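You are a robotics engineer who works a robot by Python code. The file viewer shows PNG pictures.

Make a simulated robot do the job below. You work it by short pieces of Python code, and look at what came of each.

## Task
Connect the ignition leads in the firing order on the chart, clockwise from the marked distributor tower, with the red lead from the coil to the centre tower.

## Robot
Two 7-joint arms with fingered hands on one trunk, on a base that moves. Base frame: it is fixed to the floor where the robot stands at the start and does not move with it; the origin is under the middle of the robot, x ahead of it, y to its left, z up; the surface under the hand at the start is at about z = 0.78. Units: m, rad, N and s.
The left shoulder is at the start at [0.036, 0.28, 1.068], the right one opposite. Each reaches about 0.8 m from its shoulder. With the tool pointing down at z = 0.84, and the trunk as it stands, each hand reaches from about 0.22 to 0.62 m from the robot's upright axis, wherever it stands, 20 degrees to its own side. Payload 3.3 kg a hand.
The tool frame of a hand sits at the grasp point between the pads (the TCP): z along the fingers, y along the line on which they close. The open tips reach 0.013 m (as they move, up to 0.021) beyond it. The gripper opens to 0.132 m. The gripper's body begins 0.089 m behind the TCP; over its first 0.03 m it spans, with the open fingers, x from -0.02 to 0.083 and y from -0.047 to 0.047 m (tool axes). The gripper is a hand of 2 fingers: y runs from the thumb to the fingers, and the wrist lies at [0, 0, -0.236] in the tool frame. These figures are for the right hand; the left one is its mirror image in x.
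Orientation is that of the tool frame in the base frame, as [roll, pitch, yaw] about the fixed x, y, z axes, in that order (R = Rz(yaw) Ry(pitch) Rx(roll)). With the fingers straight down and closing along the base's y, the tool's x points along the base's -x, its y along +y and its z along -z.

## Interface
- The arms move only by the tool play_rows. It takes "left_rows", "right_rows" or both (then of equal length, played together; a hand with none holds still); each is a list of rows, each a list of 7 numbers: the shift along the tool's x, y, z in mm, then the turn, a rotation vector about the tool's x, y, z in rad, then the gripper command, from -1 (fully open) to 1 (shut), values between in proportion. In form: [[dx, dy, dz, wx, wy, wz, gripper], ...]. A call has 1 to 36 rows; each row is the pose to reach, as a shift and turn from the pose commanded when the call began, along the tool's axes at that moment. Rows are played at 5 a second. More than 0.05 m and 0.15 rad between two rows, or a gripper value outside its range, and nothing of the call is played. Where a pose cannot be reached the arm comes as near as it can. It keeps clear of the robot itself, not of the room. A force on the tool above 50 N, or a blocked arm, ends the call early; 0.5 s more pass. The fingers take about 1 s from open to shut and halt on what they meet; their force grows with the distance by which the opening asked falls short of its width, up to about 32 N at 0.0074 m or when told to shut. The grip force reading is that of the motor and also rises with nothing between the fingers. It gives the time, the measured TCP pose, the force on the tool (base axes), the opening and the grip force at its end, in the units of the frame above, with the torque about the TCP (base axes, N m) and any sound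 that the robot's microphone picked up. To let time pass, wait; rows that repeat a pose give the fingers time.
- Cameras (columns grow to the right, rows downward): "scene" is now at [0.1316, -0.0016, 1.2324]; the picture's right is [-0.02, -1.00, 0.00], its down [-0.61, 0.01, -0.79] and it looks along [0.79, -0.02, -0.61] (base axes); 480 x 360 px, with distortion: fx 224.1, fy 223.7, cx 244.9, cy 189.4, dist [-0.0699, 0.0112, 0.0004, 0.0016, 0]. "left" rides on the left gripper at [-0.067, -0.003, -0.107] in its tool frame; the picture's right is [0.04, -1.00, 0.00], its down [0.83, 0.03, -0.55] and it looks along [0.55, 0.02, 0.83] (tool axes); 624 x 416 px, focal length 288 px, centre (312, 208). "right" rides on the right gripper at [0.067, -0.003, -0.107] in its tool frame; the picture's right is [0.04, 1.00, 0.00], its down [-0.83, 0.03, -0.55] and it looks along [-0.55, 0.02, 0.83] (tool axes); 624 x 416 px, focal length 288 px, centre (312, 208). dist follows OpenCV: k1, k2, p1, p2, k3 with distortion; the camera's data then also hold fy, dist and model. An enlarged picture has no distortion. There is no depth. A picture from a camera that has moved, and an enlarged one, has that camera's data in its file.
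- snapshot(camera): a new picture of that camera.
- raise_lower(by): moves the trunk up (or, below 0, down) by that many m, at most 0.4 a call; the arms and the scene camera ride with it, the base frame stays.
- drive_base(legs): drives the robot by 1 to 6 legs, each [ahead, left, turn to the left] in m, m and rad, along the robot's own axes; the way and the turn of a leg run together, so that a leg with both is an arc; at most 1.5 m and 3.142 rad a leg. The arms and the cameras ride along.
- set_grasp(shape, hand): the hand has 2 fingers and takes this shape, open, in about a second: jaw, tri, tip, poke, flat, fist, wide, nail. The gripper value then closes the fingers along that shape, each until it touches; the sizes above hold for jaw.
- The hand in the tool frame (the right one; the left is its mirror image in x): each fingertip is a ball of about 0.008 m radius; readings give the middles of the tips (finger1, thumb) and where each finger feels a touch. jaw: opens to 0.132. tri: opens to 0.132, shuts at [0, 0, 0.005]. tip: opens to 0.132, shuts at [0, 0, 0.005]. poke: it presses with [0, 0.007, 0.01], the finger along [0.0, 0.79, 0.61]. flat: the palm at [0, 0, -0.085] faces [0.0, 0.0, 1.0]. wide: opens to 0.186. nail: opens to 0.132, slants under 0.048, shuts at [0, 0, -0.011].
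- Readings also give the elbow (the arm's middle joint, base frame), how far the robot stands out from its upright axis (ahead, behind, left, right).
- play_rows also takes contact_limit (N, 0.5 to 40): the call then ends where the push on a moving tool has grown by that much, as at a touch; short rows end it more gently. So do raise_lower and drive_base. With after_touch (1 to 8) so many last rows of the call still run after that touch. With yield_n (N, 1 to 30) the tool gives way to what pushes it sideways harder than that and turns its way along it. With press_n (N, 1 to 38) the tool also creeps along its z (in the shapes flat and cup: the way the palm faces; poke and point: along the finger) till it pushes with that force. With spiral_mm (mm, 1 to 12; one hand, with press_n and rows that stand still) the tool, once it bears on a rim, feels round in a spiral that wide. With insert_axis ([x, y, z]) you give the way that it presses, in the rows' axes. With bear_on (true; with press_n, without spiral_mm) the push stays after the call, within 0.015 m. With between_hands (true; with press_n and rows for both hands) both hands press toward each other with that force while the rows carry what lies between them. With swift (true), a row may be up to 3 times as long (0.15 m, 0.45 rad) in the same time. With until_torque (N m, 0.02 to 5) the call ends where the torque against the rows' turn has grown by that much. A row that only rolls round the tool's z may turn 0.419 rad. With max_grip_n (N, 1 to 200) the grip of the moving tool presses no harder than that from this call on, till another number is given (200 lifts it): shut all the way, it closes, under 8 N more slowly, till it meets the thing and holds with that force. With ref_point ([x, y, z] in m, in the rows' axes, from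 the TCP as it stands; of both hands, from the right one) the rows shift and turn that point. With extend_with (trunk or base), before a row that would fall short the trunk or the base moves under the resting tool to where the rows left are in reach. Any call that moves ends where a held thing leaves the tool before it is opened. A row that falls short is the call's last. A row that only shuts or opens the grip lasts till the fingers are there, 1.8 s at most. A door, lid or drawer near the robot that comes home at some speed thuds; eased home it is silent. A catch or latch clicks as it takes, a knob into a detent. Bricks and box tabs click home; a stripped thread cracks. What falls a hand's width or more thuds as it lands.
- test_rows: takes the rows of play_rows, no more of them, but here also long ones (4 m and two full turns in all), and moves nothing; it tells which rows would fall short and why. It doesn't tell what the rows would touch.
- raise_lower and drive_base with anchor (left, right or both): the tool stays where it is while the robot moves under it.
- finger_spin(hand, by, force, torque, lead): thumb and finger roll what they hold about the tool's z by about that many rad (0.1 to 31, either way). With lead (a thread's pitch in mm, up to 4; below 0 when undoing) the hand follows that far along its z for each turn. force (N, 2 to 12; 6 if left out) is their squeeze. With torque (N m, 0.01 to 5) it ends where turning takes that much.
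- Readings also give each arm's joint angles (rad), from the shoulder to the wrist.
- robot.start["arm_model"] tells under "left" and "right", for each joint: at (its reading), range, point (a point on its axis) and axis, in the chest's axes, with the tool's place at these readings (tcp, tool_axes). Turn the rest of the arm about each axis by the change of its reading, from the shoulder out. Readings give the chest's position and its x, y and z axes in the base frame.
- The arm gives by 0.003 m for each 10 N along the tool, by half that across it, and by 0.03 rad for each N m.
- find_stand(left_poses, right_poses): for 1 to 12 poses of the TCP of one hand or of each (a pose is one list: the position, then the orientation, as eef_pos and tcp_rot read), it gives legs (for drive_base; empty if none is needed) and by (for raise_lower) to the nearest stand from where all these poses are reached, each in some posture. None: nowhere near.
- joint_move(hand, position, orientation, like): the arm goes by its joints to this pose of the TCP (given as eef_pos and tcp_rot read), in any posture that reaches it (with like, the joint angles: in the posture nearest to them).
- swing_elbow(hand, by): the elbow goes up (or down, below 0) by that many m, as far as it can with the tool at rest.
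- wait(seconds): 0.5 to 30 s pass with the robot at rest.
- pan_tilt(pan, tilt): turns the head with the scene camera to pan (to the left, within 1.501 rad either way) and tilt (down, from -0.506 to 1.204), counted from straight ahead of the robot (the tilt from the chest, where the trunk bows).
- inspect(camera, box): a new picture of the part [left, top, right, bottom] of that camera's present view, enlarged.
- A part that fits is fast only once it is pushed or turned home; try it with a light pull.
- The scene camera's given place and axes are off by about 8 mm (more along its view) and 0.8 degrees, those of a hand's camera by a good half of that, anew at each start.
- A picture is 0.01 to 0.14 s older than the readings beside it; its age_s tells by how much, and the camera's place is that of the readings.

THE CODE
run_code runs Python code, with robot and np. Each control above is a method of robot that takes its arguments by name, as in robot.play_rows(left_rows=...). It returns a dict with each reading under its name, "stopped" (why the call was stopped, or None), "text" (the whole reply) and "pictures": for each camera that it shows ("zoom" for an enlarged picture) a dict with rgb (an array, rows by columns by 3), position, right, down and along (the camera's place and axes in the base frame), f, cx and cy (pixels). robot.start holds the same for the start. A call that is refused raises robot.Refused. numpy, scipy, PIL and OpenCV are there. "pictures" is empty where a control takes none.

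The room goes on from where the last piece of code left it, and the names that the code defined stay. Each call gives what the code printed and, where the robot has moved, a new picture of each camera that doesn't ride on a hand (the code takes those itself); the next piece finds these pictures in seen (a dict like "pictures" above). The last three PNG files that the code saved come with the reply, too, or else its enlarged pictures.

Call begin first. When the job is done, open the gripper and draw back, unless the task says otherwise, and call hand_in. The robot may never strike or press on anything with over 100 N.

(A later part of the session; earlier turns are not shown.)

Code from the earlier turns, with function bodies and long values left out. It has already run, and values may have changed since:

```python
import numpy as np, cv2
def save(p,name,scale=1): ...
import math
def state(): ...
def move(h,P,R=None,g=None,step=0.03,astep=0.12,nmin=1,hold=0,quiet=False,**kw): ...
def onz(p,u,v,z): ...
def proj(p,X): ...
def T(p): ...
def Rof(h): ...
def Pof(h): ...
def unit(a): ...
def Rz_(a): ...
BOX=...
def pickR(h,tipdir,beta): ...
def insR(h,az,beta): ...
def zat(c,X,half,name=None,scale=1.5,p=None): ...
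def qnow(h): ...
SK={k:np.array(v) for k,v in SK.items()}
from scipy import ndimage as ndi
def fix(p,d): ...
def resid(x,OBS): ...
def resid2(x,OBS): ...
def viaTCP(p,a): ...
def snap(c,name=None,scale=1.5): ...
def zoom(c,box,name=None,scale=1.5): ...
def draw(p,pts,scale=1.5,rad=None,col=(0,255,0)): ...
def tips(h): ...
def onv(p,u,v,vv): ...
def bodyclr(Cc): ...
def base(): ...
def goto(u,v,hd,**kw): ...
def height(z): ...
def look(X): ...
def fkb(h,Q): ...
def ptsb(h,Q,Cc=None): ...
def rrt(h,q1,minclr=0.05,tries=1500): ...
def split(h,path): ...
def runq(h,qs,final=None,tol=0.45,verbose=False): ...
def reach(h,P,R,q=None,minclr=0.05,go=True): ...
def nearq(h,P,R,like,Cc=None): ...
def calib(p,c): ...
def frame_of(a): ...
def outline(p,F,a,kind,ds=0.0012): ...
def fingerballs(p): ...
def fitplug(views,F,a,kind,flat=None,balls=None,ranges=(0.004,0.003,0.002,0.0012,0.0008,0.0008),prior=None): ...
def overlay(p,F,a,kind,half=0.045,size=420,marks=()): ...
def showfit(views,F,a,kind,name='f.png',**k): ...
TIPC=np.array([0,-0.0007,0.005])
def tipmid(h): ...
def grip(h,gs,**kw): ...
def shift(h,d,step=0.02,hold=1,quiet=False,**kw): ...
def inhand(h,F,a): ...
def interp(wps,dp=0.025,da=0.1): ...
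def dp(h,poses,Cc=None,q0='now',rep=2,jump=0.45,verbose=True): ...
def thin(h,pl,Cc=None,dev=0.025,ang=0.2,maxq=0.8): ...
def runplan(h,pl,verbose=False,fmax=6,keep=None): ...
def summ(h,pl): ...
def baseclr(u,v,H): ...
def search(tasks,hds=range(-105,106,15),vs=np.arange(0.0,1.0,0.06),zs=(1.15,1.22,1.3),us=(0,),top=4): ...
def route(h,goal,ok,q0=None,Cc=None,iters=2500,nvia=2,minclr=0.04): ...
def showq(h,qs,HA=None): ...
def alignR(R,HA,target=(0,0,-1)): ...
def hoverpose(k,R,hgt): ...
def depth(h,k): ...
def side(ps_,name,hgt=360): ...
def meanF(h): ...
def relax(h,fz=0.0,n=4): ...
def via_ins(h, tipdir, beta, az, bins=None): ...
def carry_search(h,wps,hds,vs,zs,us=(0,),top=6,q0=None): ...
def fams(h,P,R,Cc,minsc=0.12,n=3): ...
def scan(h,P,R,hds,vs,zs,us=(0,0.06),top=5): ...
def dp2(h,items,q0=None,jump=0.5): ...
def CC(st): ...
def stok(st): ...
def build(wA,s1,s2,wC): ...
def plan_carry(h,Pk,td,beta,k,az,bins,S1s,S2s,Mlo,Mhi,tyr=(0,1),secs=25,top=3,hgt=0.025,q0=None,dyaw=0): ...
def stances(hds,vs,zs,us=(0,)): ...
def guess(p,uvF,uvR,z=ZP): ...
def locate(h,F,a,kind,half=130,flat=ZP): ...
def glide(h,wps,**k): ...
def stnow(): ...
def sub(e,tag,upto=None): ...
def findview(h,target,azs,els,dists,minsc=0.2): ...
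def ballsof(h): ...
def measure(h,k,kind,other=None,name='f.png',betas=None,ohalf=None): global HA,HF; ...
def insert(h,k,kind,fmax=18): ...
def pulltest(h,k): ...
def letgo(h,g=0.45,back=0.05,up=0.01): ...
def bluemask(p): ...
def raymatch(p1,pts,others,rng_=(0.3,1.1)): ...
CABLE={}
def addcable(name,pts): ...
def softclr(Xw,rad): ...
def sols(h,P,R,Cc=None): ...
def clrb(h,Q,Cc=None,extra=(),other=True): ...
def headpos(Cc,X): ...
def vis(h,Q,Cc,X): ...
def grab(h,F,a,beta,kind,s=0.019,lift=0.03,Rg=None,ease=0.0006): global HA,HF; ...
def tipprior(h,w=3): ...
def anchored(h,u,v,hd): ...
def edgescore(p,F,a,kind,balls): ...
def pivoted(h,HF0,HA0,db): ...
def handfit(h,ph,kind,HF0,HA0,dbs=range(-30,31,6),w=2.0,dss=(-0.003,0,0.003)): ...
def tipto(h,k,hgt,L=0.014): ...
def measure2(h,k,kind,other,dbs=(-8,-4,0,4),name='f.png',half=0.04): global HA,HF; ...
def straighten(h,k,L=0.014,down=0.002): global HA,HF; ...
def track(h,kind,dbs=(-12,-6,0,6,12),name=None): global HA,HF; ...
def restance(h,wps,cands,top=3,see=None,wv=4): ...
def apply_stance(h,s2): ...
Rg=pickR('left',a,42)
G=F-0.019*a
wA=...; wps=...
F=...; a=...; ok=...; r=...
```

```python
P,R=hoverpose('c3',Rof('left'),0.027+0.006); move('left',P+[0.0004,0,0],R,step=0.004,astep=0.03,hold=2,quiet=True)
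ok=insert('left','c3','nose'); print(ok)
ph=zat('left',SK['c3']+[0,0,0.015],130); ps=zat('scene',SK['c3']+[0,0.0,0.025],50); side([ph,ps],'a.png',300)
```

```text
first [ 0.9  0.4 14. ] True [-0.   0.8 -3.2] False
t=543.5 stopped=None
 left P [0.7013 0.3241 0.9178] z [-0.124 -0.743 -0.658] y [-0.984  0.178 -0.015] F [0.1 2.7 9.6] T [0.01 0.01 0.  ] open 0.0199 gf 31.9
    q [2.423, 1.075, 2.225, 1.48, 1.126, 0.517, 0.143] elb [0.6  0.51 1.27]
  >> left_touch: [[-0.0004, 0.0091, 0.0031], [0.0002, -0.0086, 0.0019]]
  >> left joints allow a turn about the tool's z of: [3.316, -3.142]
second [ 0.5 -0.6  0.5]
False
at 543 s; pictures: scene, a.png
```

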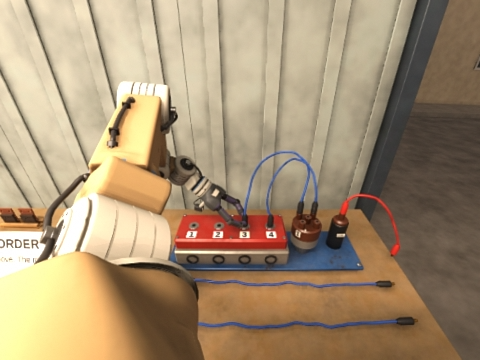

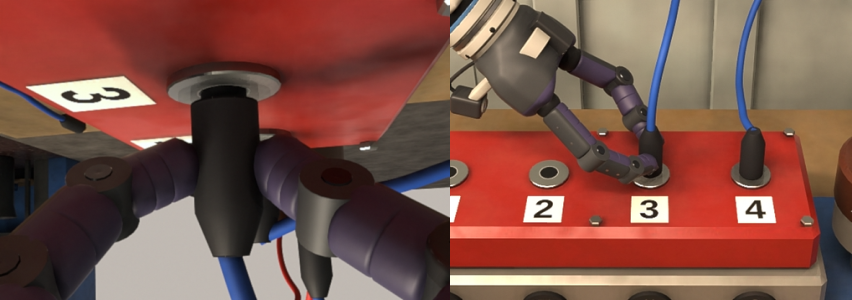

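```python
r=shift('left',[0,0,-0.004],step=0.001,contact_limit=12,hold=1); print(depth('left','c3'))
ph=zat('left',SK['c3']+[0,0,0.015],130); side([ph],'a.png',300)
```

```text
t=544.8 stopped=None
 left P [0.701  0.3235 0.9145] z [-0.124 -0.743 -0.658] y [-0.984  0.178 -0.015] F [-0.   1.9 11.1] T [-0.    0.05  0.01] open 0.0199 gf 32.0
    q [2.412, 1.084, 2.238, 1.475, 1.121, 0.517, 0.138] elb [0.6  0.51 1.27]
  >> left_touch: [[0.0001, 0.0087, 0.003], [-0.0003, -0.0084, 0.0018]]
  >> left joints allow a turn about the tool's z of: [3.142, -3.142]
  >> heard: snap
[ 0.1 -1.2 -2.8]
at 545 s; pictures: scene, a.png
```

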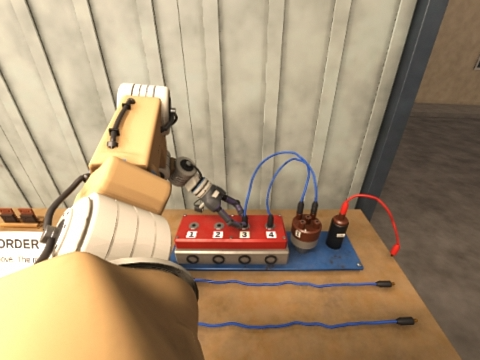

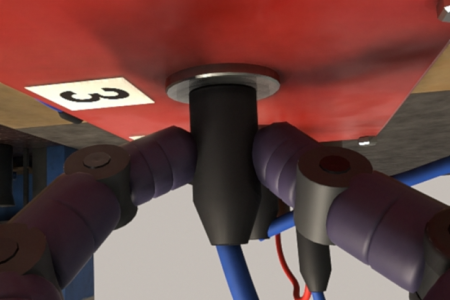

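```python
def pulltest(h,k):
    relax(h,0,3); d0=depth(h,k); Fm=relax(h,-3.5,4); d1=depth(h,k); relax(h,0.5,3); print('pull',Fm.round(1),d0,d1)
pulltest('left','c3'); r=letgo('left',0.5,0.05,0.02)
r=shift('left',[0,0.02,0.05],quiet=True); print(qnow('left'))
S_b=snap('scene'); pz=zat('scene',[0.70,0.28,0.915],40); Sr=zat('scene',[0.69,-0.15,0.82],40); side([pz,Sr],'a.png',360)
```

```text
pull [-0.5 -0.3 -3.2] [-0.1  0.  -2. ] [-0.1  0.4 -1.6]
t=559.5 stopped=None
 left P [0.7101 0.3729 0.9346] z [-0.124 -0.738 -0.663] y [-0.984  0.175 -0.01 ] F [-0.5  0.5  0.4] T [ 0.02 -0.01  0.01] open 0.0337 gf 0.2
    q [2.543, 1.136, 2.025, 1.363, 1.264, 0.611, 0.22] elb [0.6  0.53 1.27]
  >> left joints allow a turn about the tool's z of: [3.316, -2.967]
[2.766 1.066 1.803 1.37  1.356 0.696 0.311]
at 561 s; pictures: scene, a.png
```

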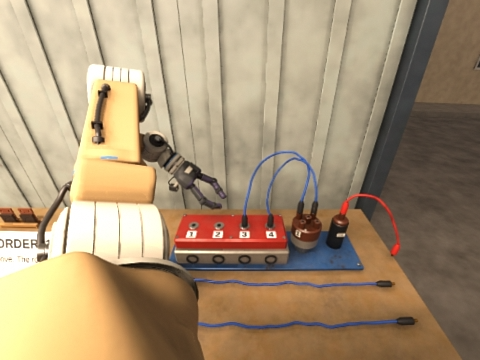

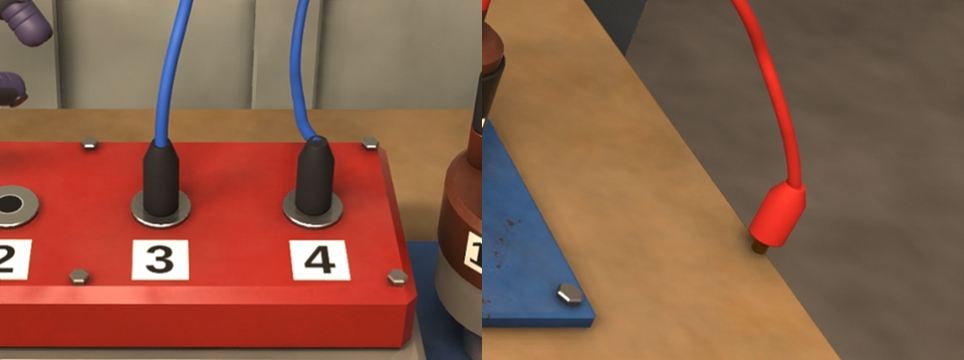

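```python
Fr0=onz(Sr,(764-482)/1.005,241/1.005,0.794); print(Fr0)
best=None
for lean in (20,35,50):
    for du in (-0.3,0,0.3):
        a0=unit([du*math.sin(math.radians(lean)),math.sin(math.radians(lean)),-math.cos(math.radians(lean))])
        F1,a1,_=fitplug([Sr],Fr0,a0,'pin',prior=lambda Fx,ax:np.repeat((Fx[2]+0.013*ax[2]-0.783)*1000,20)); s=edgescore(Sr,F1,a1,'pin',[])
        if best is None or s>best[0]: best=(s,F1,a1)
print(best); Fr,ar=best[1:]
addcable('C',[[0.721,0.148,0.93],[0.73,0.15,1.02],[0.77,0.17,1.09],[0.80,0.24,1.11],[0.77,0.31,1.04],[0.70,0.322,0.94],[0.70,0.322,0.9]])
CABLE['D']=CABLE['D']
qpark=np.array([2.3,0.6,-1.9,2.0,-0.9,0.3,1.5]); print(fkb('left',qpark)[4])
height(1.3); qs=split('left',rrt('left',qpark,0.06)); showq('left',qs); showfit([Sr],Fr,ar,'pin',half=0.05,size=300)
```

```text
[ 0.66126444 -0.17251334  0.794     ]
(0.9997416138648987, array([ 0.66446374, -0.17560553,  0.79599342]), array([ 0.02612336,  0.00813062, -0.99962566]))
[[ 0.41130335  0.11423715 -0.10058985]]
chest 1.3004 None
[2.58 1.01 1.37 1.4  1.16 0.59 0.51] [0.69 0.63 1.04] z [-0.02 -0.2  -0.98]  [0.127, 0.151]
[2.54 0.95 0.9  1.49 0.87 0.55 0.65] [0.6  0.86 1.16] z [-0.12  0.44 -0.89]  [0.128, 0.146]
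[2.5  0.9  0.43 1.57 0.57 0.5  0.79] [0.46 0.95 1.41] z [-0.37  0.83 -0.42]  [0.282, 0.139]
[ 2.46  0.84 -0.03  1.66  0.28  0.46  0.93] [0.3  0.84 1.66] z [-0.68  0.72  0.13]  [0.294, 0.131]
[ 2.42  0.78 -0.5   1.74 -0.02  0.42  1.08] [0.19 0.55 1.79] z [-0.9   0.2   0.39]  [0.303, 0.121]
[ 2.38  0.72 -0.97  1.83 -0.31  0.38  1.22] [0.15 0.23 1.7 ] z [-0.9  -0.4   0.19]  [0.31, 0.041]
[ 2.34  0.66 -1.43  1.91 -0.61  0.34  1.36] [0.22 0.03 1.46] z [-0.64 -0.69 -0.35]  [0.314, 0.102]
[ 2.3  0.6 -1.9  2.  -0.9  0.3  1.5] [0.37 0.04 1.2 ] z [-0.21 -0.47 -0.86]  [0.314, 0.094]
at 562 s; pictures: scene, f.png
```

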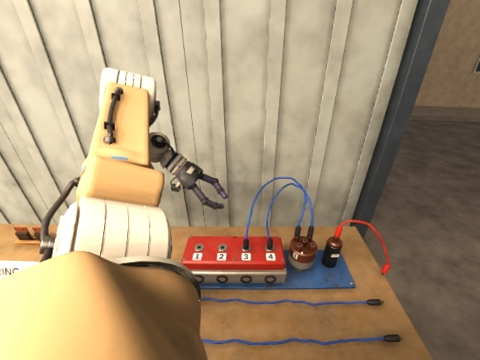

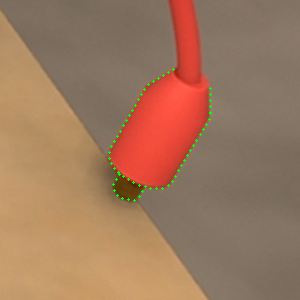

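```python
ok=runq('left',qs)
del BOX['redarch']
BOX['coilboot']=([0.708,0.002,0.9],[0.728,0.022,0.99])
Pr=Fr+[0,0,0.02]
for az in (0,20):
  for azp in (0,25):
    Rp=insR('right',azp,45); Ri=insR('right',az,45); Pi=SK['C']+[0,0,0.025]
    wps=[(Pr+[-0.05,0,0.04],Rp),(Pr,Rp),([0.67,-0.17,0.95],Rp),([0.69,-0.1,1.12],Ri),([0.69,0.06,1.13],Ri),(Pi+[0,0,0.08],Ri),(Pi,Ri)]
    print(az,azp); o=carry_search('right',wps,(0,15,30,45),np.arange(0.05,0.35,0.05),(1.15,1.22,1.3),us=(0,0.05),top=2)
```

```text
t=574.5 stopped=None
 left P [0.3691 0.038  1.1993] z [-0.221 -0.471 -0.854] y [-0.857 -0.324  0.4  ] F [ 1.3 -0.   0.2] T [0.01 0.   0.01] open 0.0341 gf 0.1
    q [2.253, 0.62, -1.826, 2.011, -0.956, 0.283, 1.492] elb [0.55 0.35 1.45]
0 0
(0.76, 0.3, 0.45, 0.36, 0, 0.13, 0.25, 1.22, [1.5, 1.2, -2.1, 1.9, -0.2, -0.5, 0.3], [1.9, 0.1, -2.2, 1.6, -0.9, -0.5, 1.5])
(0.74, 0.23, 0.37, 0.31, 0, 0.13, 0.2, 1.3, [0.1, -0.0, 0.5, 1.7, -0.5, -0.9, -1.6], [0.7, 0.0, -0.9, 1.4, 0.3, -1.3, -0.9])
23 stands
0 25
(1.02, 0.26, 0.5, 0.36, 0, 0.13, 0.25, 1.22, [1.5, 1.3, -2.1, 1.6, -0.2, 0.0, -0.1], [1.9, 0.1, -2.2, 1.6, -0.9, -0.5, 1.5])
(1.1, 0.26, 0.56, 0.26, 0, 0.13, 0.2, 1.3, [1.1, 1.1, -2.0, 1.5, 0.0, -0.1, -0.1], [1.7, -0.1, -2.3, 1.3, -0.8, -0.5, 1.5])
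23 stands
20 0
(0.63, 0.33, 0.42, 0.47, 0, 0.13, 0.2, 1.3, [1.2, 1.0, -2.2, 1.7, 0.1, -0.6, 0.3], [1.6, 0.2, -2.1, 1.4, -0.5, -0.5, 0.8])
(0.65, 0.38, 0.5, 0.54, 0, 0.13, 0.25, 1.3, [1.2, 1.1, -2.1, 1.6, 0.1, -0.5, 0.2], [1.5, 0.4, -2.0, 1.5, -0.5, -0.5, 0.6])
38 stands
20 25
(0.65, 0.35, 0.5, 0.62, 0, 0.13, 0.25, 1.22, [1.5, 1.3, -2.1, 1.6, -0.2, 0.0, -0.1], [1.5, 0.5, -1.7, 1.6, -0.8, -0.6, 0.6])
(0.69, 0.36, 0.39, 0.64, 0, 0.13, 0.2, 1.22, [1.5, 1.2, -2.2, 1.8, -0.1, -0.1, -0.0], [1.7, 0.3, -1.9, 1.6, -0.8, -0.5, 0.8])
38 stands
at 574 s; pictures: scene
```

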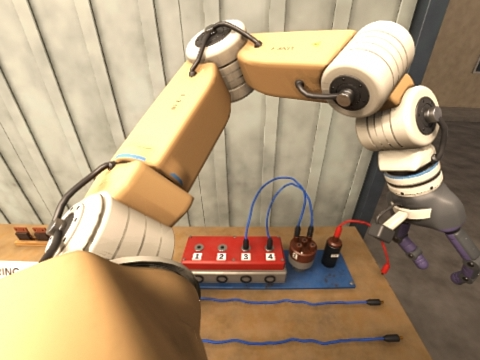

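```python
goto(0.13,0.24,0); height(1.22); look([0.7,-0.05,0.9]); state()
Rp=insR('right',0,50); Ph=Pr+[-0.085,0,0.06]
q=nearq('right',Ph,Rp,[1.5,1.2,-2.1,1.9,-0.2,-0.5,0.3]); print(q.round(2),qnow('right'))
addcable('red',[[0.718,0.012,0.97],[0.715,-0.02,1.01],[0.70,-0.09,1.0],[0.675,-0.16,0.92],[0.665,-0.175,0.80]])
grip('right',[0.2]*4)
ok=reach('right',Ph,Rp,q,minclr=0.05); state()
ph=zat('right',Fr+[0,0,0.01],150); ps=zat('scene',Fr+[0,0,0.01],40)
F1,a1,_=fitplug([ps],Fr,[0,0,-1],'pin',ranges=(0.008,0.005,0.003,0.002,0.001),prior=lambda Fx,ax:np.repeat((ax-[0,0,-1])*30,10)); print(F1,a1)
side([draw(ph,[F1,F1+[0,0,0.03]],1),overlay(ps,F1,a1,'pin',0.06,416)],'a.png',360)
```

```text
base [0.129 0.245 0.944] stopped None
chest 1.2218 None
[ 1.41  1.36 -1.87  2.01 -0.49 -0.58  0.36] [ 0.143  0.529 -0.204  2.155 -0.7   -0.019  2.815]
t=590.6 stopped=None
 right P [ 0.5798 -0.1767  0.8763] z [ 0.64   0.002 -0.768] y [-0.001  1.     0.002] F [-0.2 -0.4  0.1] T [ 0.03  0.02 -0.03] open 0.0521 gf 0.1
    q [1.33, 1.368, -1.777, 2.023, -0.504, -0.586, 0.353] elb [ 0.25 -0.31  1.19]
[ 0.66829756 -0.17920767  0.79129805] [ 0.00558732  0.00771574 -0.99995462]
at 591 s; pictures: scene, a.png
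```

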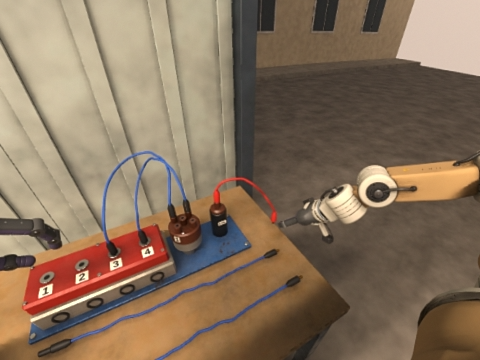

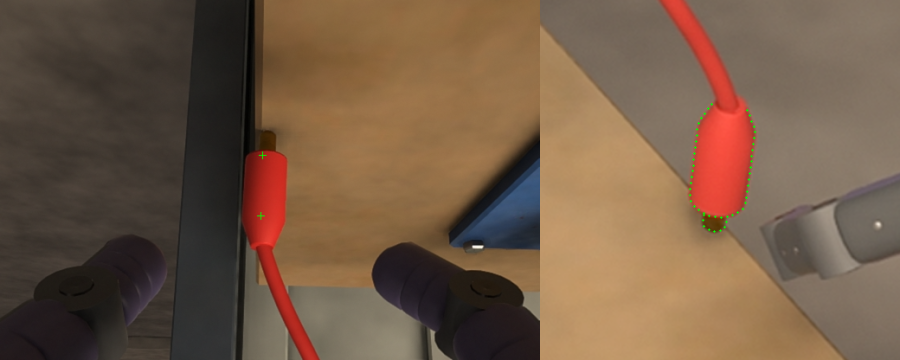

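```python
F,a,_=fitplug([ph,ps],[0.666,-0.176,0.794],[0,0,-1],'pin',ranges=(0.005,0.003,0.002,0.001),balls=ballsof('right')); print(F.round(4),a.round(3),edgescore(ph,F,a,'pin',[]),edgescore(ps,F,a,'pin',[]))
G=F-0.02*a; Rp=insR('right',0,50)
r=move('right',G-Rp@TIPC+[-0.03,0,0.008],Rp,step=0.012,hold=2,contact_limit=4); state()
ph=zat('right',F+[0,0,0.01],170); ps=zat('scene',F+[0,0,0.01],40)
F,a,_=fitplug([ph,ps],F,a,'pin',balls=ballsof('right')); print(F.round(4),a.round(3),edgescore(ph,F,a,'pin',[]))
Fh,ah,_=fitplug([ph],F,a,'pin'); print(Fh.round(4),ah.round(3))
showfit([ph,ps],F,a,'pin',half=0.05,size=340)
```

```text
[ 0.6665 -0.1774  0.7945] [ 0.009  0.027 -1.   ] 0.94056636095047 0.999421238899231
t=594.5 stopped=None
 right P [ 0.632  -0.1773  0.8271] z [ 0.644 -0.001 -0.765] y [-0.     1.    -0.002] F [-0.3 -0.9 -0.5] T [ 0.04  0.01 -0.01] open 0.0521 gf 0.0
    q [1.227, 1.161, -1.785, 1.709, -0.354, -0.504, 0.278] elb [ 0.29 -0.29  1.16]
  >> right joints allow a turn about the tool's z of: [2.793, -3.491]
[ 0.6678 -0.1785  0.7946] [ 0.024  0.028 -0.999] 0.9737215638160706
[ 0.666  -0.1786  0.7954] [ 0.009  0.03  -0.999]
at 595 s; pictures: scene, f.png
```

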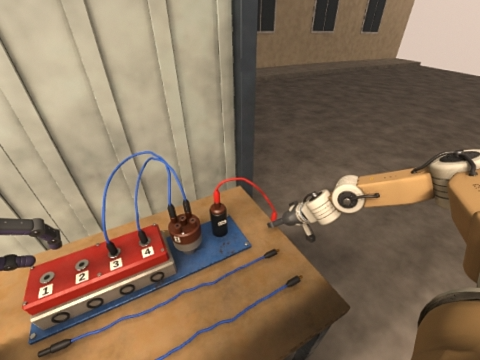

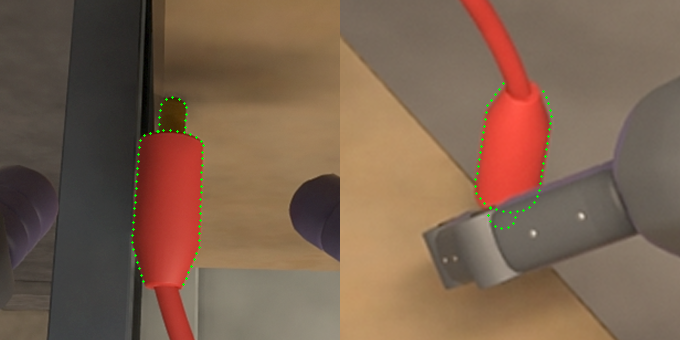

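```python
F=(F+Fh)/2; a=unit(a+ah); G=F-0.0195*a+[0.001,0,0]
r=move('right',G-Rp@TIPC,Rp,step=0.008,hold=2,contact_limit=3,quiet=True); print(r['stopped'],tipmid('right').round(4),G.round(4))
r=grip('right',[0.35,0.45,0.55,0.62,0.68,0.75,1,1,1]); print(r['right_opening'],r['right_finger_force'],r.get('right_touch'))
r=shift('right',[0,0,0.05],step=0.01,contact_limit=5); state()
ph=zat('right',tipmid('right')+[0,0,-0.01],170); ps=zat('scene',tipmid('right'),40)
F,a,_=fitplug([ph],tipmid('right')+0.021*a,a,'pin',prior=tipprior('right')); F,a,_=fitplug([ph,ps],F,a,'pin',balls=ballsof('right')); HF,HA=inhand('right',F,a); showfit([ph,ps],F,a,'pin',half=0.05,size=340)
```

```text
None [ 0.6684 -0.1801  0.8131] [ 0.6676 -0.1792  0.8145]
0.0209 32.2 [[0.0016, 0.0081, 0.0022], [-0.0007, -0.0106, 0.0027]]
t=601.5 stopped=None
 right P [ 0.6627 -0.177   0.8669] z [ 0.645 -0.003 -0.764] y [ 0.002  1.    -0.002] F [ 0.1  0.  -0.8] T [0.02 0.02 0.01] open 0.0209 gf 31.8
    q [1.361, 1.129, -1.761, 1.662, -0.524, -0.447, 0.346] elb [ 0.31 -0.28  1.18]
  >> right_touch: [[0.0015, 0.0082, 0.0019], [-0.0014, -0.011, 0.0029]]
  >> right joints allow a turn about the tool's z of: [2.793, -3.491]
in hand: F [12.9 -1.  16.8] axis [0.645 0.047 0.762] beta 49.8 tips at s=-18.9 off [-0.8  0.   0.6]
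at 602 s; pictures: scene, f.png
```

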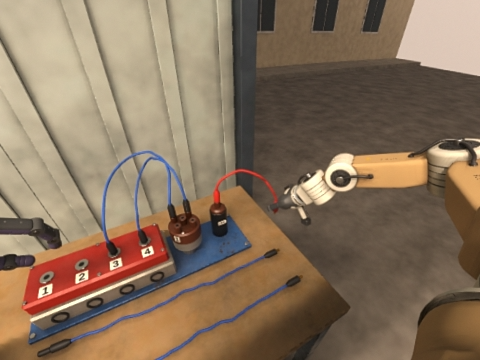

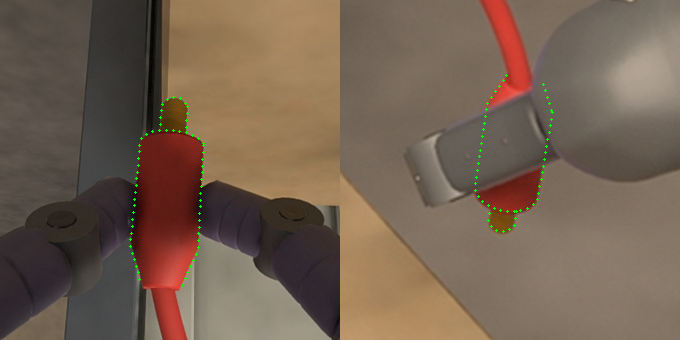

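```python
CABLE.pop('red')
P,R=hoverpose('C',Rp,0.05); R20=Rz_(math.radians(20))@R
wps=[([0.64,-0.14,0.94],R20),([0.595,-0.06,0.98],R20),([0.59,0.04,1.0],R20),([0.63,0.115,1.01],Rz_(math.radians(10))@R),(P,R)]
pl=dp('right',interp([(Pof('right'),Rof('right'))]+wps+[(P-[0,0,0.05],R)]),jump=0.6); summ('right',pl)
if pl is not None and pl['sc'].min()>0.1:
    print(clrb('right',pl['q'])[1].min())
    pl=dp('right',interp([(Pof('right'),Rof('right'))]+wps),jump=0.6); runplan('right',pl,keep=thin('right',pl,dev=0.012),verbose=True); look([0.7,0.1,0.97])
```

```text
cost 1.90 minsc 0.14 endsc 0.34 q0 [ 1.41  1.12 -1.81  1.66 -0.52 -0.44  0.36] qend [ 1.92  0.03 -2.23  1.5  -0.94 -0.33  1.48] segs 4
0.02763841785643513
0 [ 0.64  -0.139  0.938] dq 0.22 F [-0.4 -0.2 -1.1] 0.0209
1 [ 0.594 -0.059  0.98 ] dq 0.12 F [-0.1  0.5  0.6] 0.021
2 [0.59  0.039 1.   ] dq 0.05 F [-0.2 -0.5  0. ] 0.0206
3 [0.631 0.116 1.011] dq 0.04 F [-0.3  0.1  0.1] 0.0206
4 [0.698 0.129 1.001] dq 0.06 F [0.2 0.6 0. ] 0.0206
t=609.3 stopped=None
 right P [0.6981 0.129  1.0015] z [ 0.644 -0.035 -0.764] y [-0.005  0.999 -0.05 ] F [0.2 0.6 0. ] T [-0.01 -0.01 -0.02] open 0.0206 gf 32.7
    q [1.97, 0.077, -2.121, 1.524, -1.038, -0.298, 1.447] elb [ 0.43 -0.03  1.32]
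  >> right_touch: [[-0.0002, 0.0077, 0.0034], [0.0, -0.0107, 0.0026]]
at 610 s; pictures: scene
```

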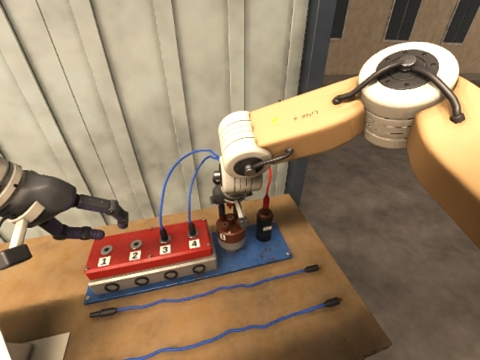

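```python
grip('left',[-1]*5)
b=findview('left',SK['C']+[0,0,0.015],(-55,-65),(18,25),(0.3,0.35,0.4))
ok=reach('left',b[1],b[2],b[3]); state()
track('right','pin',dbs=(-6,0,6))
r=shift('right',tipto('right','C',0.015),step=0.008,contact_limit=3,quiet=True); print(r['stopped'])
F,a,vs=measure2('right','C','pin','left',dbs=(-3,0,3),half=0.05)
save(snap('left'),'a.png')
```

```text
view [0.61 0.25 1.02] [ 1.47  0.32 -1.35  1.14 -1.03  0.48  0.68] (-55, 25, 0.3, 120)
t=614.9 stopped=None
 left P [0.6056 0.2539 1.0203] z [-0.026 -0.796 -0.605] y [-0.2   -0.589  0.783] F [-0.4  0.4 -0.3] T [ 0.01 -0.02  0.01] open 0.1313 gf 0.0
    q [1.47, 0.326, -1.354, 1.155, -1.016, 0.475, 0.696] elb [0.43 0.6  1.2 ]
  >> right_touch: [[0.0004, 0.0075, 0.0034], [0.0001, -0.0116, 0.0029]]
[(0.98, 49.4), (0.98, 49.6), (0.98, 49.8)]
in hand: F [12.6 -1.  16.5] axis [0.65  0.025 0.76 ] beta 49.4 tips at s=-18.5 off [-0.6 -0.4  0.6]
axis [-0.   -0.02 -1.  ]
None
[(0.98, 49.8), (0.98, 49.8), (0.98, 49.9)]
hand: tip [-0.8  1.7 15.4] [ 0.003 -0.025 -1.   ]
hole left (array([ 1.4, -0. ,  0. ]), 0.83)
other: tip [-1.   1.8 15. ] [-0.004 -0.03  -1.   ] 0.95
both: tip [-0.9  1.7 15.2] [-0.005 -0.026 -1.   ] [0.2, 0.2]
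in hand: F [12.7 -1.  17. ] axis [0.651 0.024 0.758] beta 49.3 tips at s=-18.9 off [-0.4 -0.5  0.4]
at 618 s; pictures: scene, f.png, a.png
```

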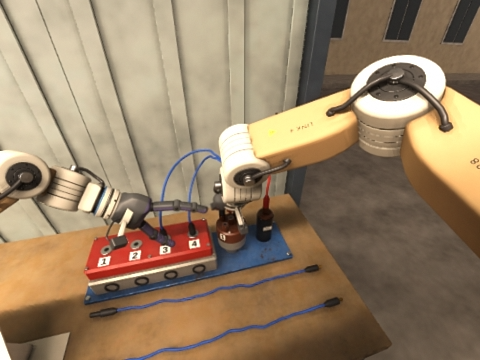

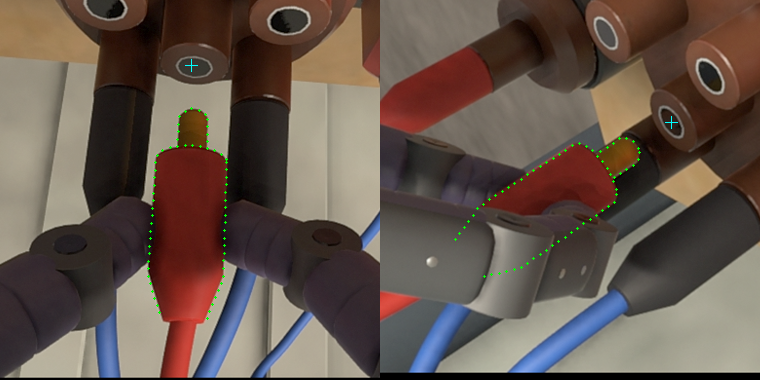

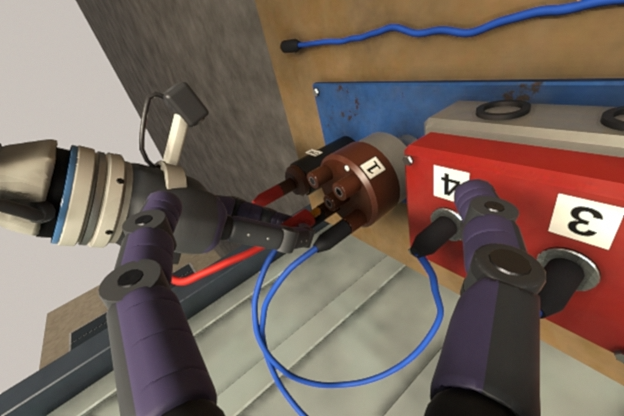

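```python
def insert(h,k,kind,fmax=18):
    L=0.014 if kind=='pin' else 0.027
    d=depth(h,k)[2]/1000
    r=shift(h,[0,0,-min(d,0.035)],step=0.001,contact_limit=5,hold=0,quiet=True); d=depth(h,k); print('first',d,bool(r['stopped']),T(r[h+'_wrist_force']).round(1),r.get(h+'_touch'))
    if d[2]>L*1000-3.5: print('on the rim?'); return False
    r=shift(h,[0,0,-min(d[2]/1000+(0.005 if kind=='pin' else 0.008),0.035)],step=0.001,contact_limit=fmax,hold=0); print('second',depth(h,k)); return 'snap' in r['text']
P,R=hoverpose('C',Rof('right'),0.014+0.006); r=move('right',P+[0,0.0008,0],R,step=0.003,astep=0.03,hold=2,quiet=True,contact_limit=3); print(r['stopped'])
ok=insert('right','C','pin'); print(ok)
ph=zat('right',SK['C']+[0,0,0.015],130); ps=zat('left',SK['C']+[0,0,0.015],60); side([ph,ps],'a.png',300)
```

```text
None
first [ 0.3 -0.9  8.7] True [-0.9  1.3 -1.2] [[-0.0001, 0.0085, 0.0028], [-0.0009, -0.0098, 0.0033]]
t=625.4 stopped=None
 right P [0.698  0.1282 0.954 ] z [ 0.656 -0.021 -0.755] y [ 0.005  1.    -0.023] F [-3.6 -0.8 15.5] T [-0.02  0.    0.  ] open 0.0206 gf 32.5
    q [1.854, 0.087, -2.152, 1.504, -0.96, -0.415, 1.436] elb [ 0.44 -0.03  1.29]
  >> right_touch: [[0.0, 0.0073, 0.0022], [0.0, -0.0101, 0.0022]]
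  >> right joints allow a turn about the tool's z of: [5.236, -4.712]
second [ 0.9 -0.1  2.8]
False
at 625 s; pictures: scene, a.png
```

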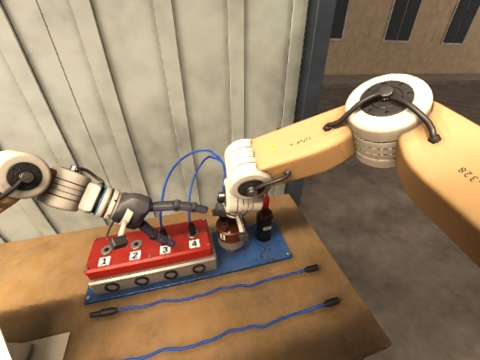

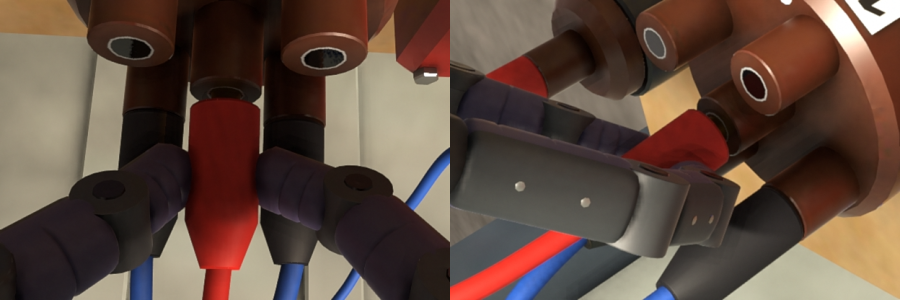

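```python
r=shift('right',[-0.0008,0,-0.003],step=0.0008,contact_limit=10,hold=1); print(depth('right','C'))
ph=zat('right',SK['C']+[0,0,0.015],130); ps=zat('left',SK['C']+[0,0,0.015],60); side([ph,ps],'a.png',300)
```

```text
t=626.6 stopped=None
 right P [0.6983 0.128  0.9497] z [ 0.655 -0.02  -0.755] y [ 0.003  1.    -0.023] F [-3.  -2.1 16.1] T [-0.06 -0.02 -0.01] open 0.0210 gf 31.8
    q [1.845, 0.086, -2.155, 1.503, -0.958, -0.424, 1.438] elb [ 0.44 -0.03  1.29]
  >> right_touch: [[0.0003, 0.0078, 0.0021], [-0.0003, -0.0113, 0.002]]
  >> right joints allow a turn about the tool's z of: [5.236, -4.712]
  >> heard: snap
[ 1.1 -0.3 -1.5]
at 627 s; pictures: scene, a.png
```

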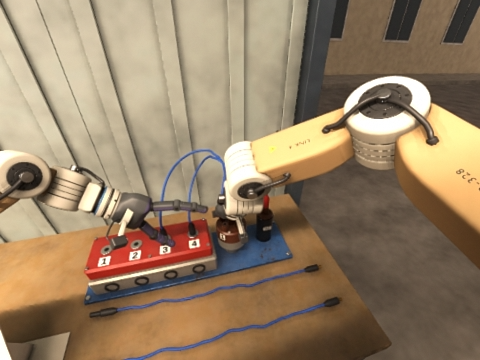

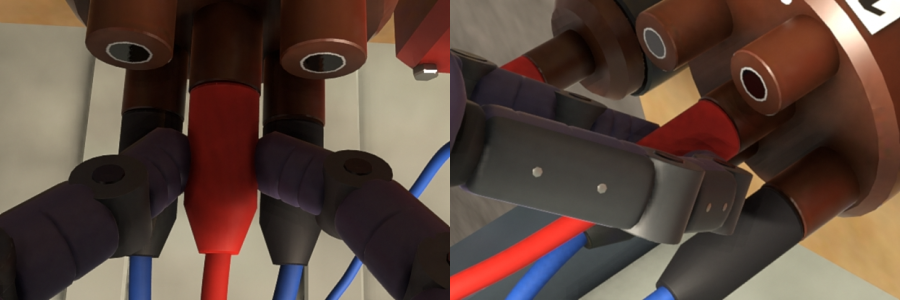

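```python
pulltest('right','C'); r=letgo('right',0.58,0.045,0.012)
pa=snap('left'); pb=snap('right'); side([pa,pb],'a.png',380)
```

```text
pull [-1.4 -0.4 -1.8] [-0.1 -0.9 -0.9] [0.5 0.2 1.5]
t=644.0 stopped=None
 right P [0.6524 0.1282 0.964 ] z [ 0.652 -0.016 -0.758] y [ 0.    1.   -0.02] F [-0.1 -0.4  0.1] T [-0.01  0.01 -0.01] open 0.0282 gf 0.1
    q [1.915, 0.106, -2.115, 1.745, -1.089, -0.471, 1.642] elb [ 0.44 -0.04  1.3 ]
  >> right joints allow a turn about the tool's z of: [1.571, -4.887]
at 644 s; pictures: scene, a.png
```

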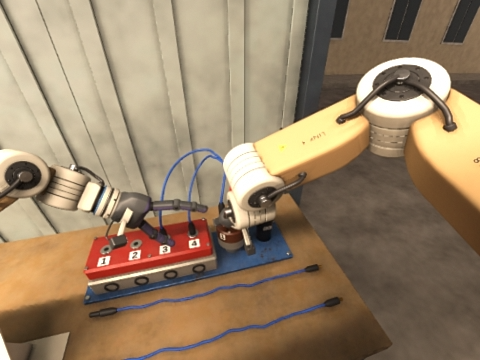

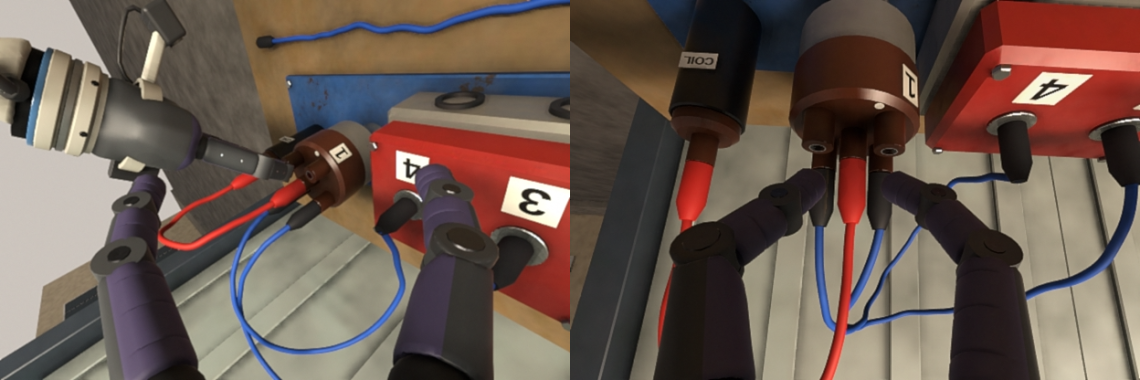

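```python
pz=zat('right',SK['C']+[0,0,0.0],70)
r=shift('right',[-0.06,-0.10,0.0],quiet=True); state()
Sn=snap('scene'); pa=snap('left'); ps=zat('scene',[0.7,0.1,1.0],65)
def redmask(p):
    im=np.asarray(p['rgb'],float); return (im[...,0]>2.6*im[...,1])&(im[...,0]>2.6*im[...,2])&(im[...,0]>120)
def carve(views,maskf,lo,hi,step=0.003,tol=1.5):
    g=np.stack(np.meshgrid(*[np.arange(a_,b_,step) for a_,b_ in zip(lo,hi)],indexing='ij'),-1).reshape(-1,3)
    for p in views:
        m=ndi.distance_transform_edt(~maskf(p)); uv=proj(p,g); H,W=m.shape; ins=(uv[:,0]>0)&(uv[:,0]<W)&(uv[:,1]>0)&(uv[:,1]<H)
        g=g[ins]; uv=uv[ins]; g=g[m[uv[:,1].astype(int),uv[:,0].astype(int)]<tol]
    return g
g=carve([ps,pa],redmask,[0.6,-0.06,0.98],[0.8,0.2,1.15])
for z0 in np.arange(0.98,1.15,0.025):
    for nm,m in (('L',g[:,1]>0.065),('R',g[:,1]<=0.065)):
        mm=m&(g[:,2]>=z0)&(g[:,2]<z0+0.025)
        if mm.any(): print(nm,g[mm].mean(0).round(3),mm.sum())
side([pz,ps],'a.png',380)
```

```text
L [0.662 0.134 0.993] 349
R [ 0.754 -0.002  0.993] 236
L [0.669 0.133 1.015] 192
R [7.580e-01 1.000e-03 1.017e+00] 255
L [0.681 0.127 1.041] 139
R [0.748 0.02  1.042] 306
L [0.704 0.097 1.069] 544
R [0.733 0.045 1.062] 214
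L [0.69  0.094 1.085] 268
R [0.704 0.058 1.086] 38
at 646 s; pictures: scene, a.png
```

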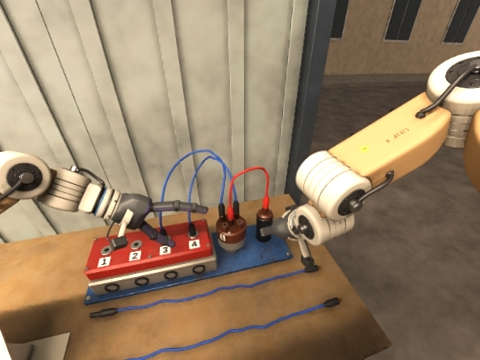

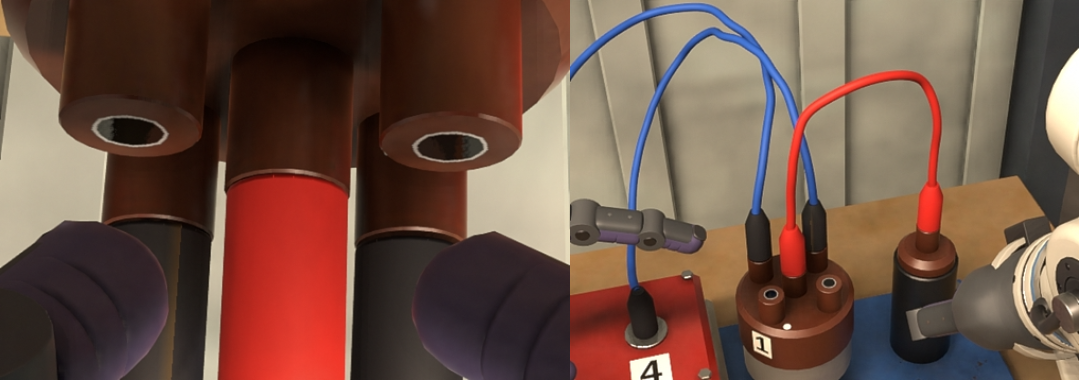

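```python
addcable('red',[[0.718,0.012,0.93],[0.718,0.012,0.98],[0.715,0.005,1.04],[0.70,0.04,1.09],[0.69,0.095,1.085],[0.69,0.127,1.03],[0.699,0.127,0.97],[0.699,0.127,0.93]])
PkB=[0.562,-0.085,0.795]; PkA=[0.45,-0.085,0.795]
print('B left'); rB=plan_carry('left',PkB,[0,-1,0],48,'NL',-5,48,stances((-45,-30,-15,0),np.arange(0.0,0.3,0.05),(1.15,1.22,1.3),(0,0.05,0.1)),stances((-30,-15,0),np.arange(0.0,0.25,0.05),(1.2,1.27,1.34),(0,0.05,0.1)),[0.52,-0.02,0.95],[0.62,0.15,1.05],tyr=(0,1.6),secs=30,top=2)
print('A left'); rA=plan_carry('left',PkA,[0,-1,0],48,'NR',25,45,stances((-45,-30,-15,0),np.arange(0.0,0.3,0.05),(1.15,1.22,1.3),(0,0.05,0.1)),stances((-45,-30,-15,0),np.arange(-0.05,0.25,0.05),(1.2,1.27,1.34),(0,0.05,0.1)),[0.45,-0.02,0.95],[0.62,0.15,1.05],tyr=(0,2.2),secs=30,top=2)
print('A right'); rA2=plan_carry('right',PkA,[0,-1,0],48,'NR',30,45,stances((0,15,30,45,60,75),np.arange(0.1,0.5,0.05),(1.15,1.22,1.3),(0,0.05,0.1)),stances((0,15,30,45,60),np.arange(0.1,0.45,0.05),(1.15,1.22,1.3),(0,0.05,0.1)),[0.45,-0.02,0.95],[0.62,0.15,1.05],tyr=(0,1),secs=30,top=3)
```

```text
B left
tried 299 stands 109 75
J -0.03 minsc 0.24 end 0.35 [  0.11   0.1  -15.     1.22] [  0.11   0.1  -15.     1.2 ] [0.56 0.14 0.99] tp 0.59 ty 0.52 [ 1.1  0.1 -1.5  0.9 -0.6  0.1  2.4] [ 2.   0.2 -2.2  1.8 -1.1 -0.4  1.7]
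J 0.01 minsc 0.24 end 0.35 [  0.11   0.1  -15.     1.22] [  0.11   0.1  -15.     1.2 ] [0.59 0.15 1.  ] tp 0.62 ty 0.49 [ 1.1  0.1 -1.5  0.9 -0.6  0.1  2.4] [ 2.   0.2 -2.2  1.8 -1.1 -0.4  1.7]
A left
tried 258 stands 131 30
J 0.07 minsc 0.24 end 0.29 [  0.04   0.15 -30.     1.3 ] [  0.06  -0.05 -15.     1.34] [0.56 0.13 0.96] tp 0.37 ty 0.48 [ 0.8  0.2 -1.5  1.  -0.3 -0.1  2.4] [ 1.5  0.1 -2.3  1.2 -1.1 -0.6  1.9]
J 0.10 minsc 0.24 end 0.31 [  0.04   0.15 -30.     1.3 ] [  0.06   0.   -15.     1.34] [0.54 0.09 0.99] tp 0.35 ty 0.65 [ 0.8  0.2 -1.5  1.  -0.3 -0.1  2.4] [ 1.5 -0.  -2.2  1.  -1.2 -0.5  1.8]
A right
tried 320 stands 166 186
J 0.22 minsc 0.22 end 0.28 [ 0.04  0.45 30.    1.3 ] [ 0.04  0.4  30.    1.15] [0.57 0.08 0.95] tp 0.55 ty 0.36 [ 1.   0.   2.2  1.5  0.2 -0.1  0.8] [ 2.7  0.6  2.2  1.9  0.8 -0.   0.7]
J 0.26 minsc 0.20 end 0.28 [ 0.04  0.45 30.    1.3 ] [ 0.04  0.4  30.    1.15] [0.56 0.11 0.95] tp 0.50 ty 0.36 [ 1.   0.   2.2  1.5  0.2 -0.1  0.8] [ 2.7  0.6  2.2  1.9  0.8 -0.   0.7]
J 0.31 minsc 0.21 end 0.21 [ 0.04  0.45 30.    1.3 ] [4.0e-02 2.5e-01 4.5e+01 1.3e+00] [0.56 0.06 0.96] tp 0.36 ty 0.26 [ 1.   0.   2.2  1.5  0.2 -0.1  0.8] [ 1.9  0.6  2.4  2.   1.2 -0.7  0.7]
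at 646 s; pictures: none, as the robot has not moved
```

```python
eB=rB[0]; s1=eB['s1']
r=shift('right',[-0.07,-0.12,0.08],quiet=True)
r=shift('left',[-0.1,0.08,0.06],quiet=True)
grip('left',[0.45]*4)
goto(0.11,0.10,-15); look([0.6,0.1,0.85])
Rp=pickR('left',[0,-1,0],48); Ph=np.array(PkB)+[0,0,0.13]
q=nearq('left',Ph,Rp,eB['q'][3]); print(q.round(2),qnow('left'),Pof('right'))
ok=reach('left',Ph,Rp,q); state(); p=snap('left','a.png',1)
```

```text
base [  0.109   0.094 -14.583] stopped None
[ 1.26  0.2  -1.38  1.24 -0.79 -0.01  2.68] [ 1.403  0.754 -1.096  1.859 -1.108  0.403  1.009] [ 0.4234208  -0.31167109  1.0263    ]
t=659.6 stopped=None
 left P [ 0.5619 -0.0855  0.9246] z [-0.006 -0.743 -0.67 ] y [ 1.    -0.004 -0.004] F [-0.2  0.2  0.1] T [-0.02  0.02 -0.06] open 0.0353 gf 0.0
    q [1.216, 0.187, -1.295, 1.229, -0.85, -0.052, 2.63] elb [0.47 0.32 1.13]
at 660 s; pictures: scene, a.png
```

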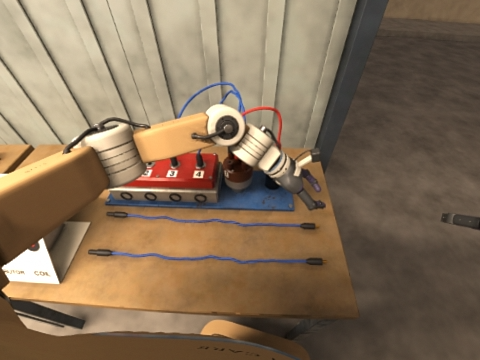

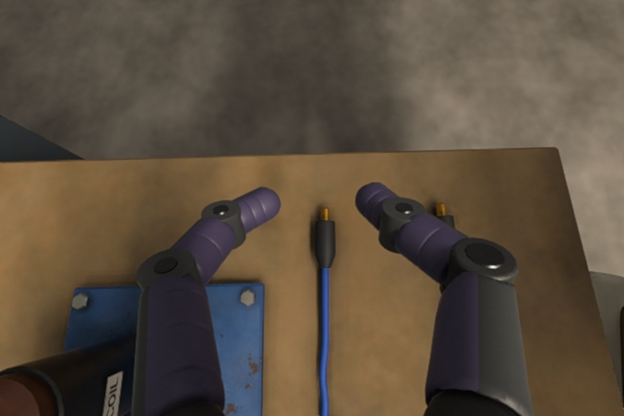

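```python
F,a=guess(p,(325,221),(325,267)); F,a,p1=locate('left',F,a,'pin',90)
Rg=pickR('left',[a[0],a[1],0],48); G=F-0.019*a
if glide('left',[(G-Rg@TIPC+[0,0,0.10],Rg),(G-Rg@TIPC+[0,0,0.035],Rg)]):
    F,a,p2=locate('left',F,a,'pin'); print(edgescore(p2,F,a,'pin',[]))
    grab('left',F,a,48,'pin',ease=0.0004)
```

```text
plug [ 0.5534 -0.1055  0.7898] [-0.044 -0.999 -0.   ] 0.94
cost 0.09 minsc 0.40 endsc 0.44 q0 [ 1.2   0.18 -1.25  1.22 -0.88 -0.07  2.6 ] qend [ 0.99  0.08 -1.16  0.9  -0.83 -0.03  2.2 ] segs 1
t=662.1 stopped=None
 left P [ 0.554  -0.0843  0.8287] z [-0.033 -0.745 -0.666] y [ 0.999 -0.043 -0.002] F [-0.2 -0.7  0.3] T [-0.01  0.01  0.01] open 0.0353 gf 0.1
    q [0.997, 0.079, -1.192, 0.909, -0.801, -0.016, 2.224] elb [0.44 0.3  1.08]
plug [ 0.5526 -0.1073  0.7898] [-0.043 -0.999 -0.   ] 0.92
0.7337693572044373
touch at [ 0.5546 -0.0869  0.7897] aim [ 0.5534 -0.0883  0.7898] True None
grip 0.022 32.1 [[0.0001, 0.0082, 0.0021], [-0.0001, -0.0099, 0.0018]]
t=670.9 stopped=None
 left P [ 0.5546 -0.0847  0.8236] z [-0.034 -0.737 -0.675] y [ 0.999 -0.043 -0.003] F [0.2 0.9 0.3] T [ 0.02 -0.04  0.01] open 0.0220 gf 31.5
    q [0.993, 0.061, -1.18, 0.874, -0.81, -0.019, 2.201] elb [0.44 0.3  1.07]
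  >> left_touch: [[0.0005, 0.0076, 0.002], [-0.0004, -0.0105, 0.0026]]
  >> left joints allow a turn about the tool's z of: [6.283, -1.571]
0.91
in hand: F [-12.4  -1.3  19.7] axis [-0.661 -0.004  0.75 ] beta 48.6 tips at s=-21.6 off [-1.8 -0.  -1.6]
at 671 s; pictures: scene, f.png
```

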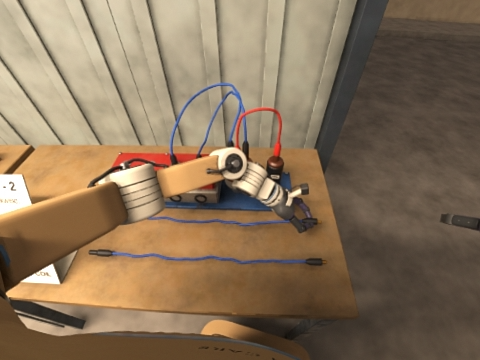

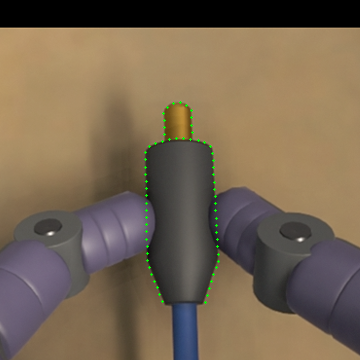

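```python
f=via_ins('left',[a[0],a[1],0],48,-3,48); Pi=SK['NL']+[0,0,0.025]
wps=[([0.555,-0.075,0.92],f(0.05,0.05)),([0.56,0.02,0.97],f(0.3,0.3)),([0.575,0.11,1.0],f(0.6,0.6)),([0.61,0.14,1.01],f(0.85,0.85)),([0.645,0.149,1.01],f(1))]
pl=dp('left',interp([(Pof('left'),Rof('left'))]+wps+[(Pi+[-0.005,0,0.03],f(1)),(Pi,f(1))]),jump=0.6); summ('left',pl)
if pl is not None and pl['sc'].min()>0.1:
    ok=glide('left',wps); track('left','pin',dbs=(-24,-16,-8,0,8,16,24),name='f.png')
```

```text
cost 0.81 minsc 0.16 endsc 0.21 q0 [ 1.01  0.05 -1.19  0.84 -0.81 -0.    2.2 ] qend [ 1.99  0.1  -2.36  1.74 -0.94 -0.43  1.8 ] segs 4
cost 0.74 minsc 0.16 endsc 0.23 q0 [ 1.01  0.05 -1.19  0.84 -0.81 -0.    2.2 ] qend [ 2.19  0.07 -2.33  1.92 -1.   -0.33  1.96] segs 3
t=676.6 stopped=None
 left P [0.6462 0.1494 1.0091] z [ 0.671 -0.033 -0.74 ] y [-0.05  -0.999 -0.001] F [-0.8 -0.1 -0.5] T [-0.03  0.02 -0.03] open 0.0220 gf 31.7
    q [2.178, 0.098, -2.281, 1.932, -1.059, -0.34, 1.955] elb [0.45 0.31 1.37]
  >> left_touch: [[-0.0001, 0.0077, 0.003], [0.0001, -0.0097, 0.001]]
[(0.98, 38.7), (0.97, 38.3), (0.97, 38.0), (0.95, 43.5), (0.91, 30.2), (0.84, 59.8)]
in hand: F [-15.4  -1.1  17.4] axis [-0.781  0.015  0.625] beta 38.7 tips at s=-21.8 off [-1.6  0.2 -2. ]
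axis [-0.16 -0.   -0.99]
at 678 s; pictures: scene, f.png
```

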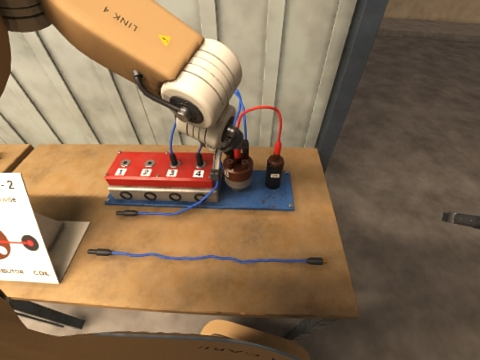

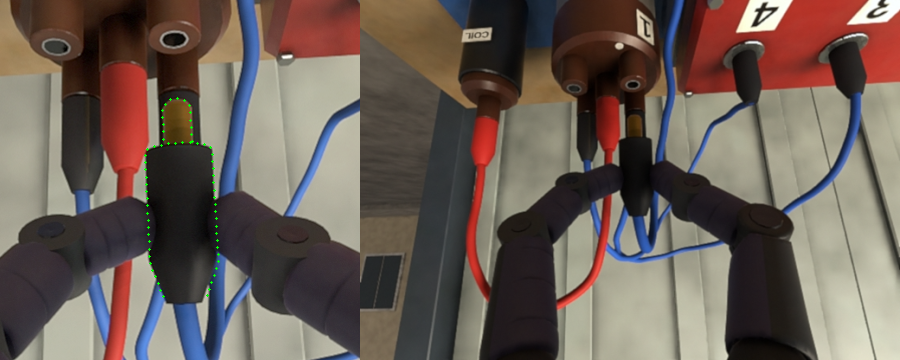

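```python
grip('right',[-1]*5)
b=findview('right',SK['NL']+[-0.01,0,0.03],(65,75),(15,22),(0.33,0.38,0.43))
ok=reach('right',b[1],b[2],b[3]); state()
pr=snap('right','a.png',1.5)
```

```text
view [ 0.59 -0.02  1.03] [ 2.03  0.26 -2.09  1.7  -0.5   0.   -0.2 ] (65, 22, 0.33, 150)
t=682.3 stopped=None
 right P [ 0.5864 -0.0228  1.0327] z [ 0.501  0.419 -0.757] y [-0.864  0.197 -0.463] F [-0.1  0.4 -0.2] T [ 0.03 -0.03  0.01] open 0.1308 gf 0.0
    q [2.028, 0.26, -2.077, 1.709, -0.513, -0.009, -0.195] elb [ 0.31 -0.29  1.33]
  >> left_touch: [[-0.0001, 0.0079, 0.002], [0.0, -0.0095, 0.0031]]
at 683 s; pictures: scene, a.png
```

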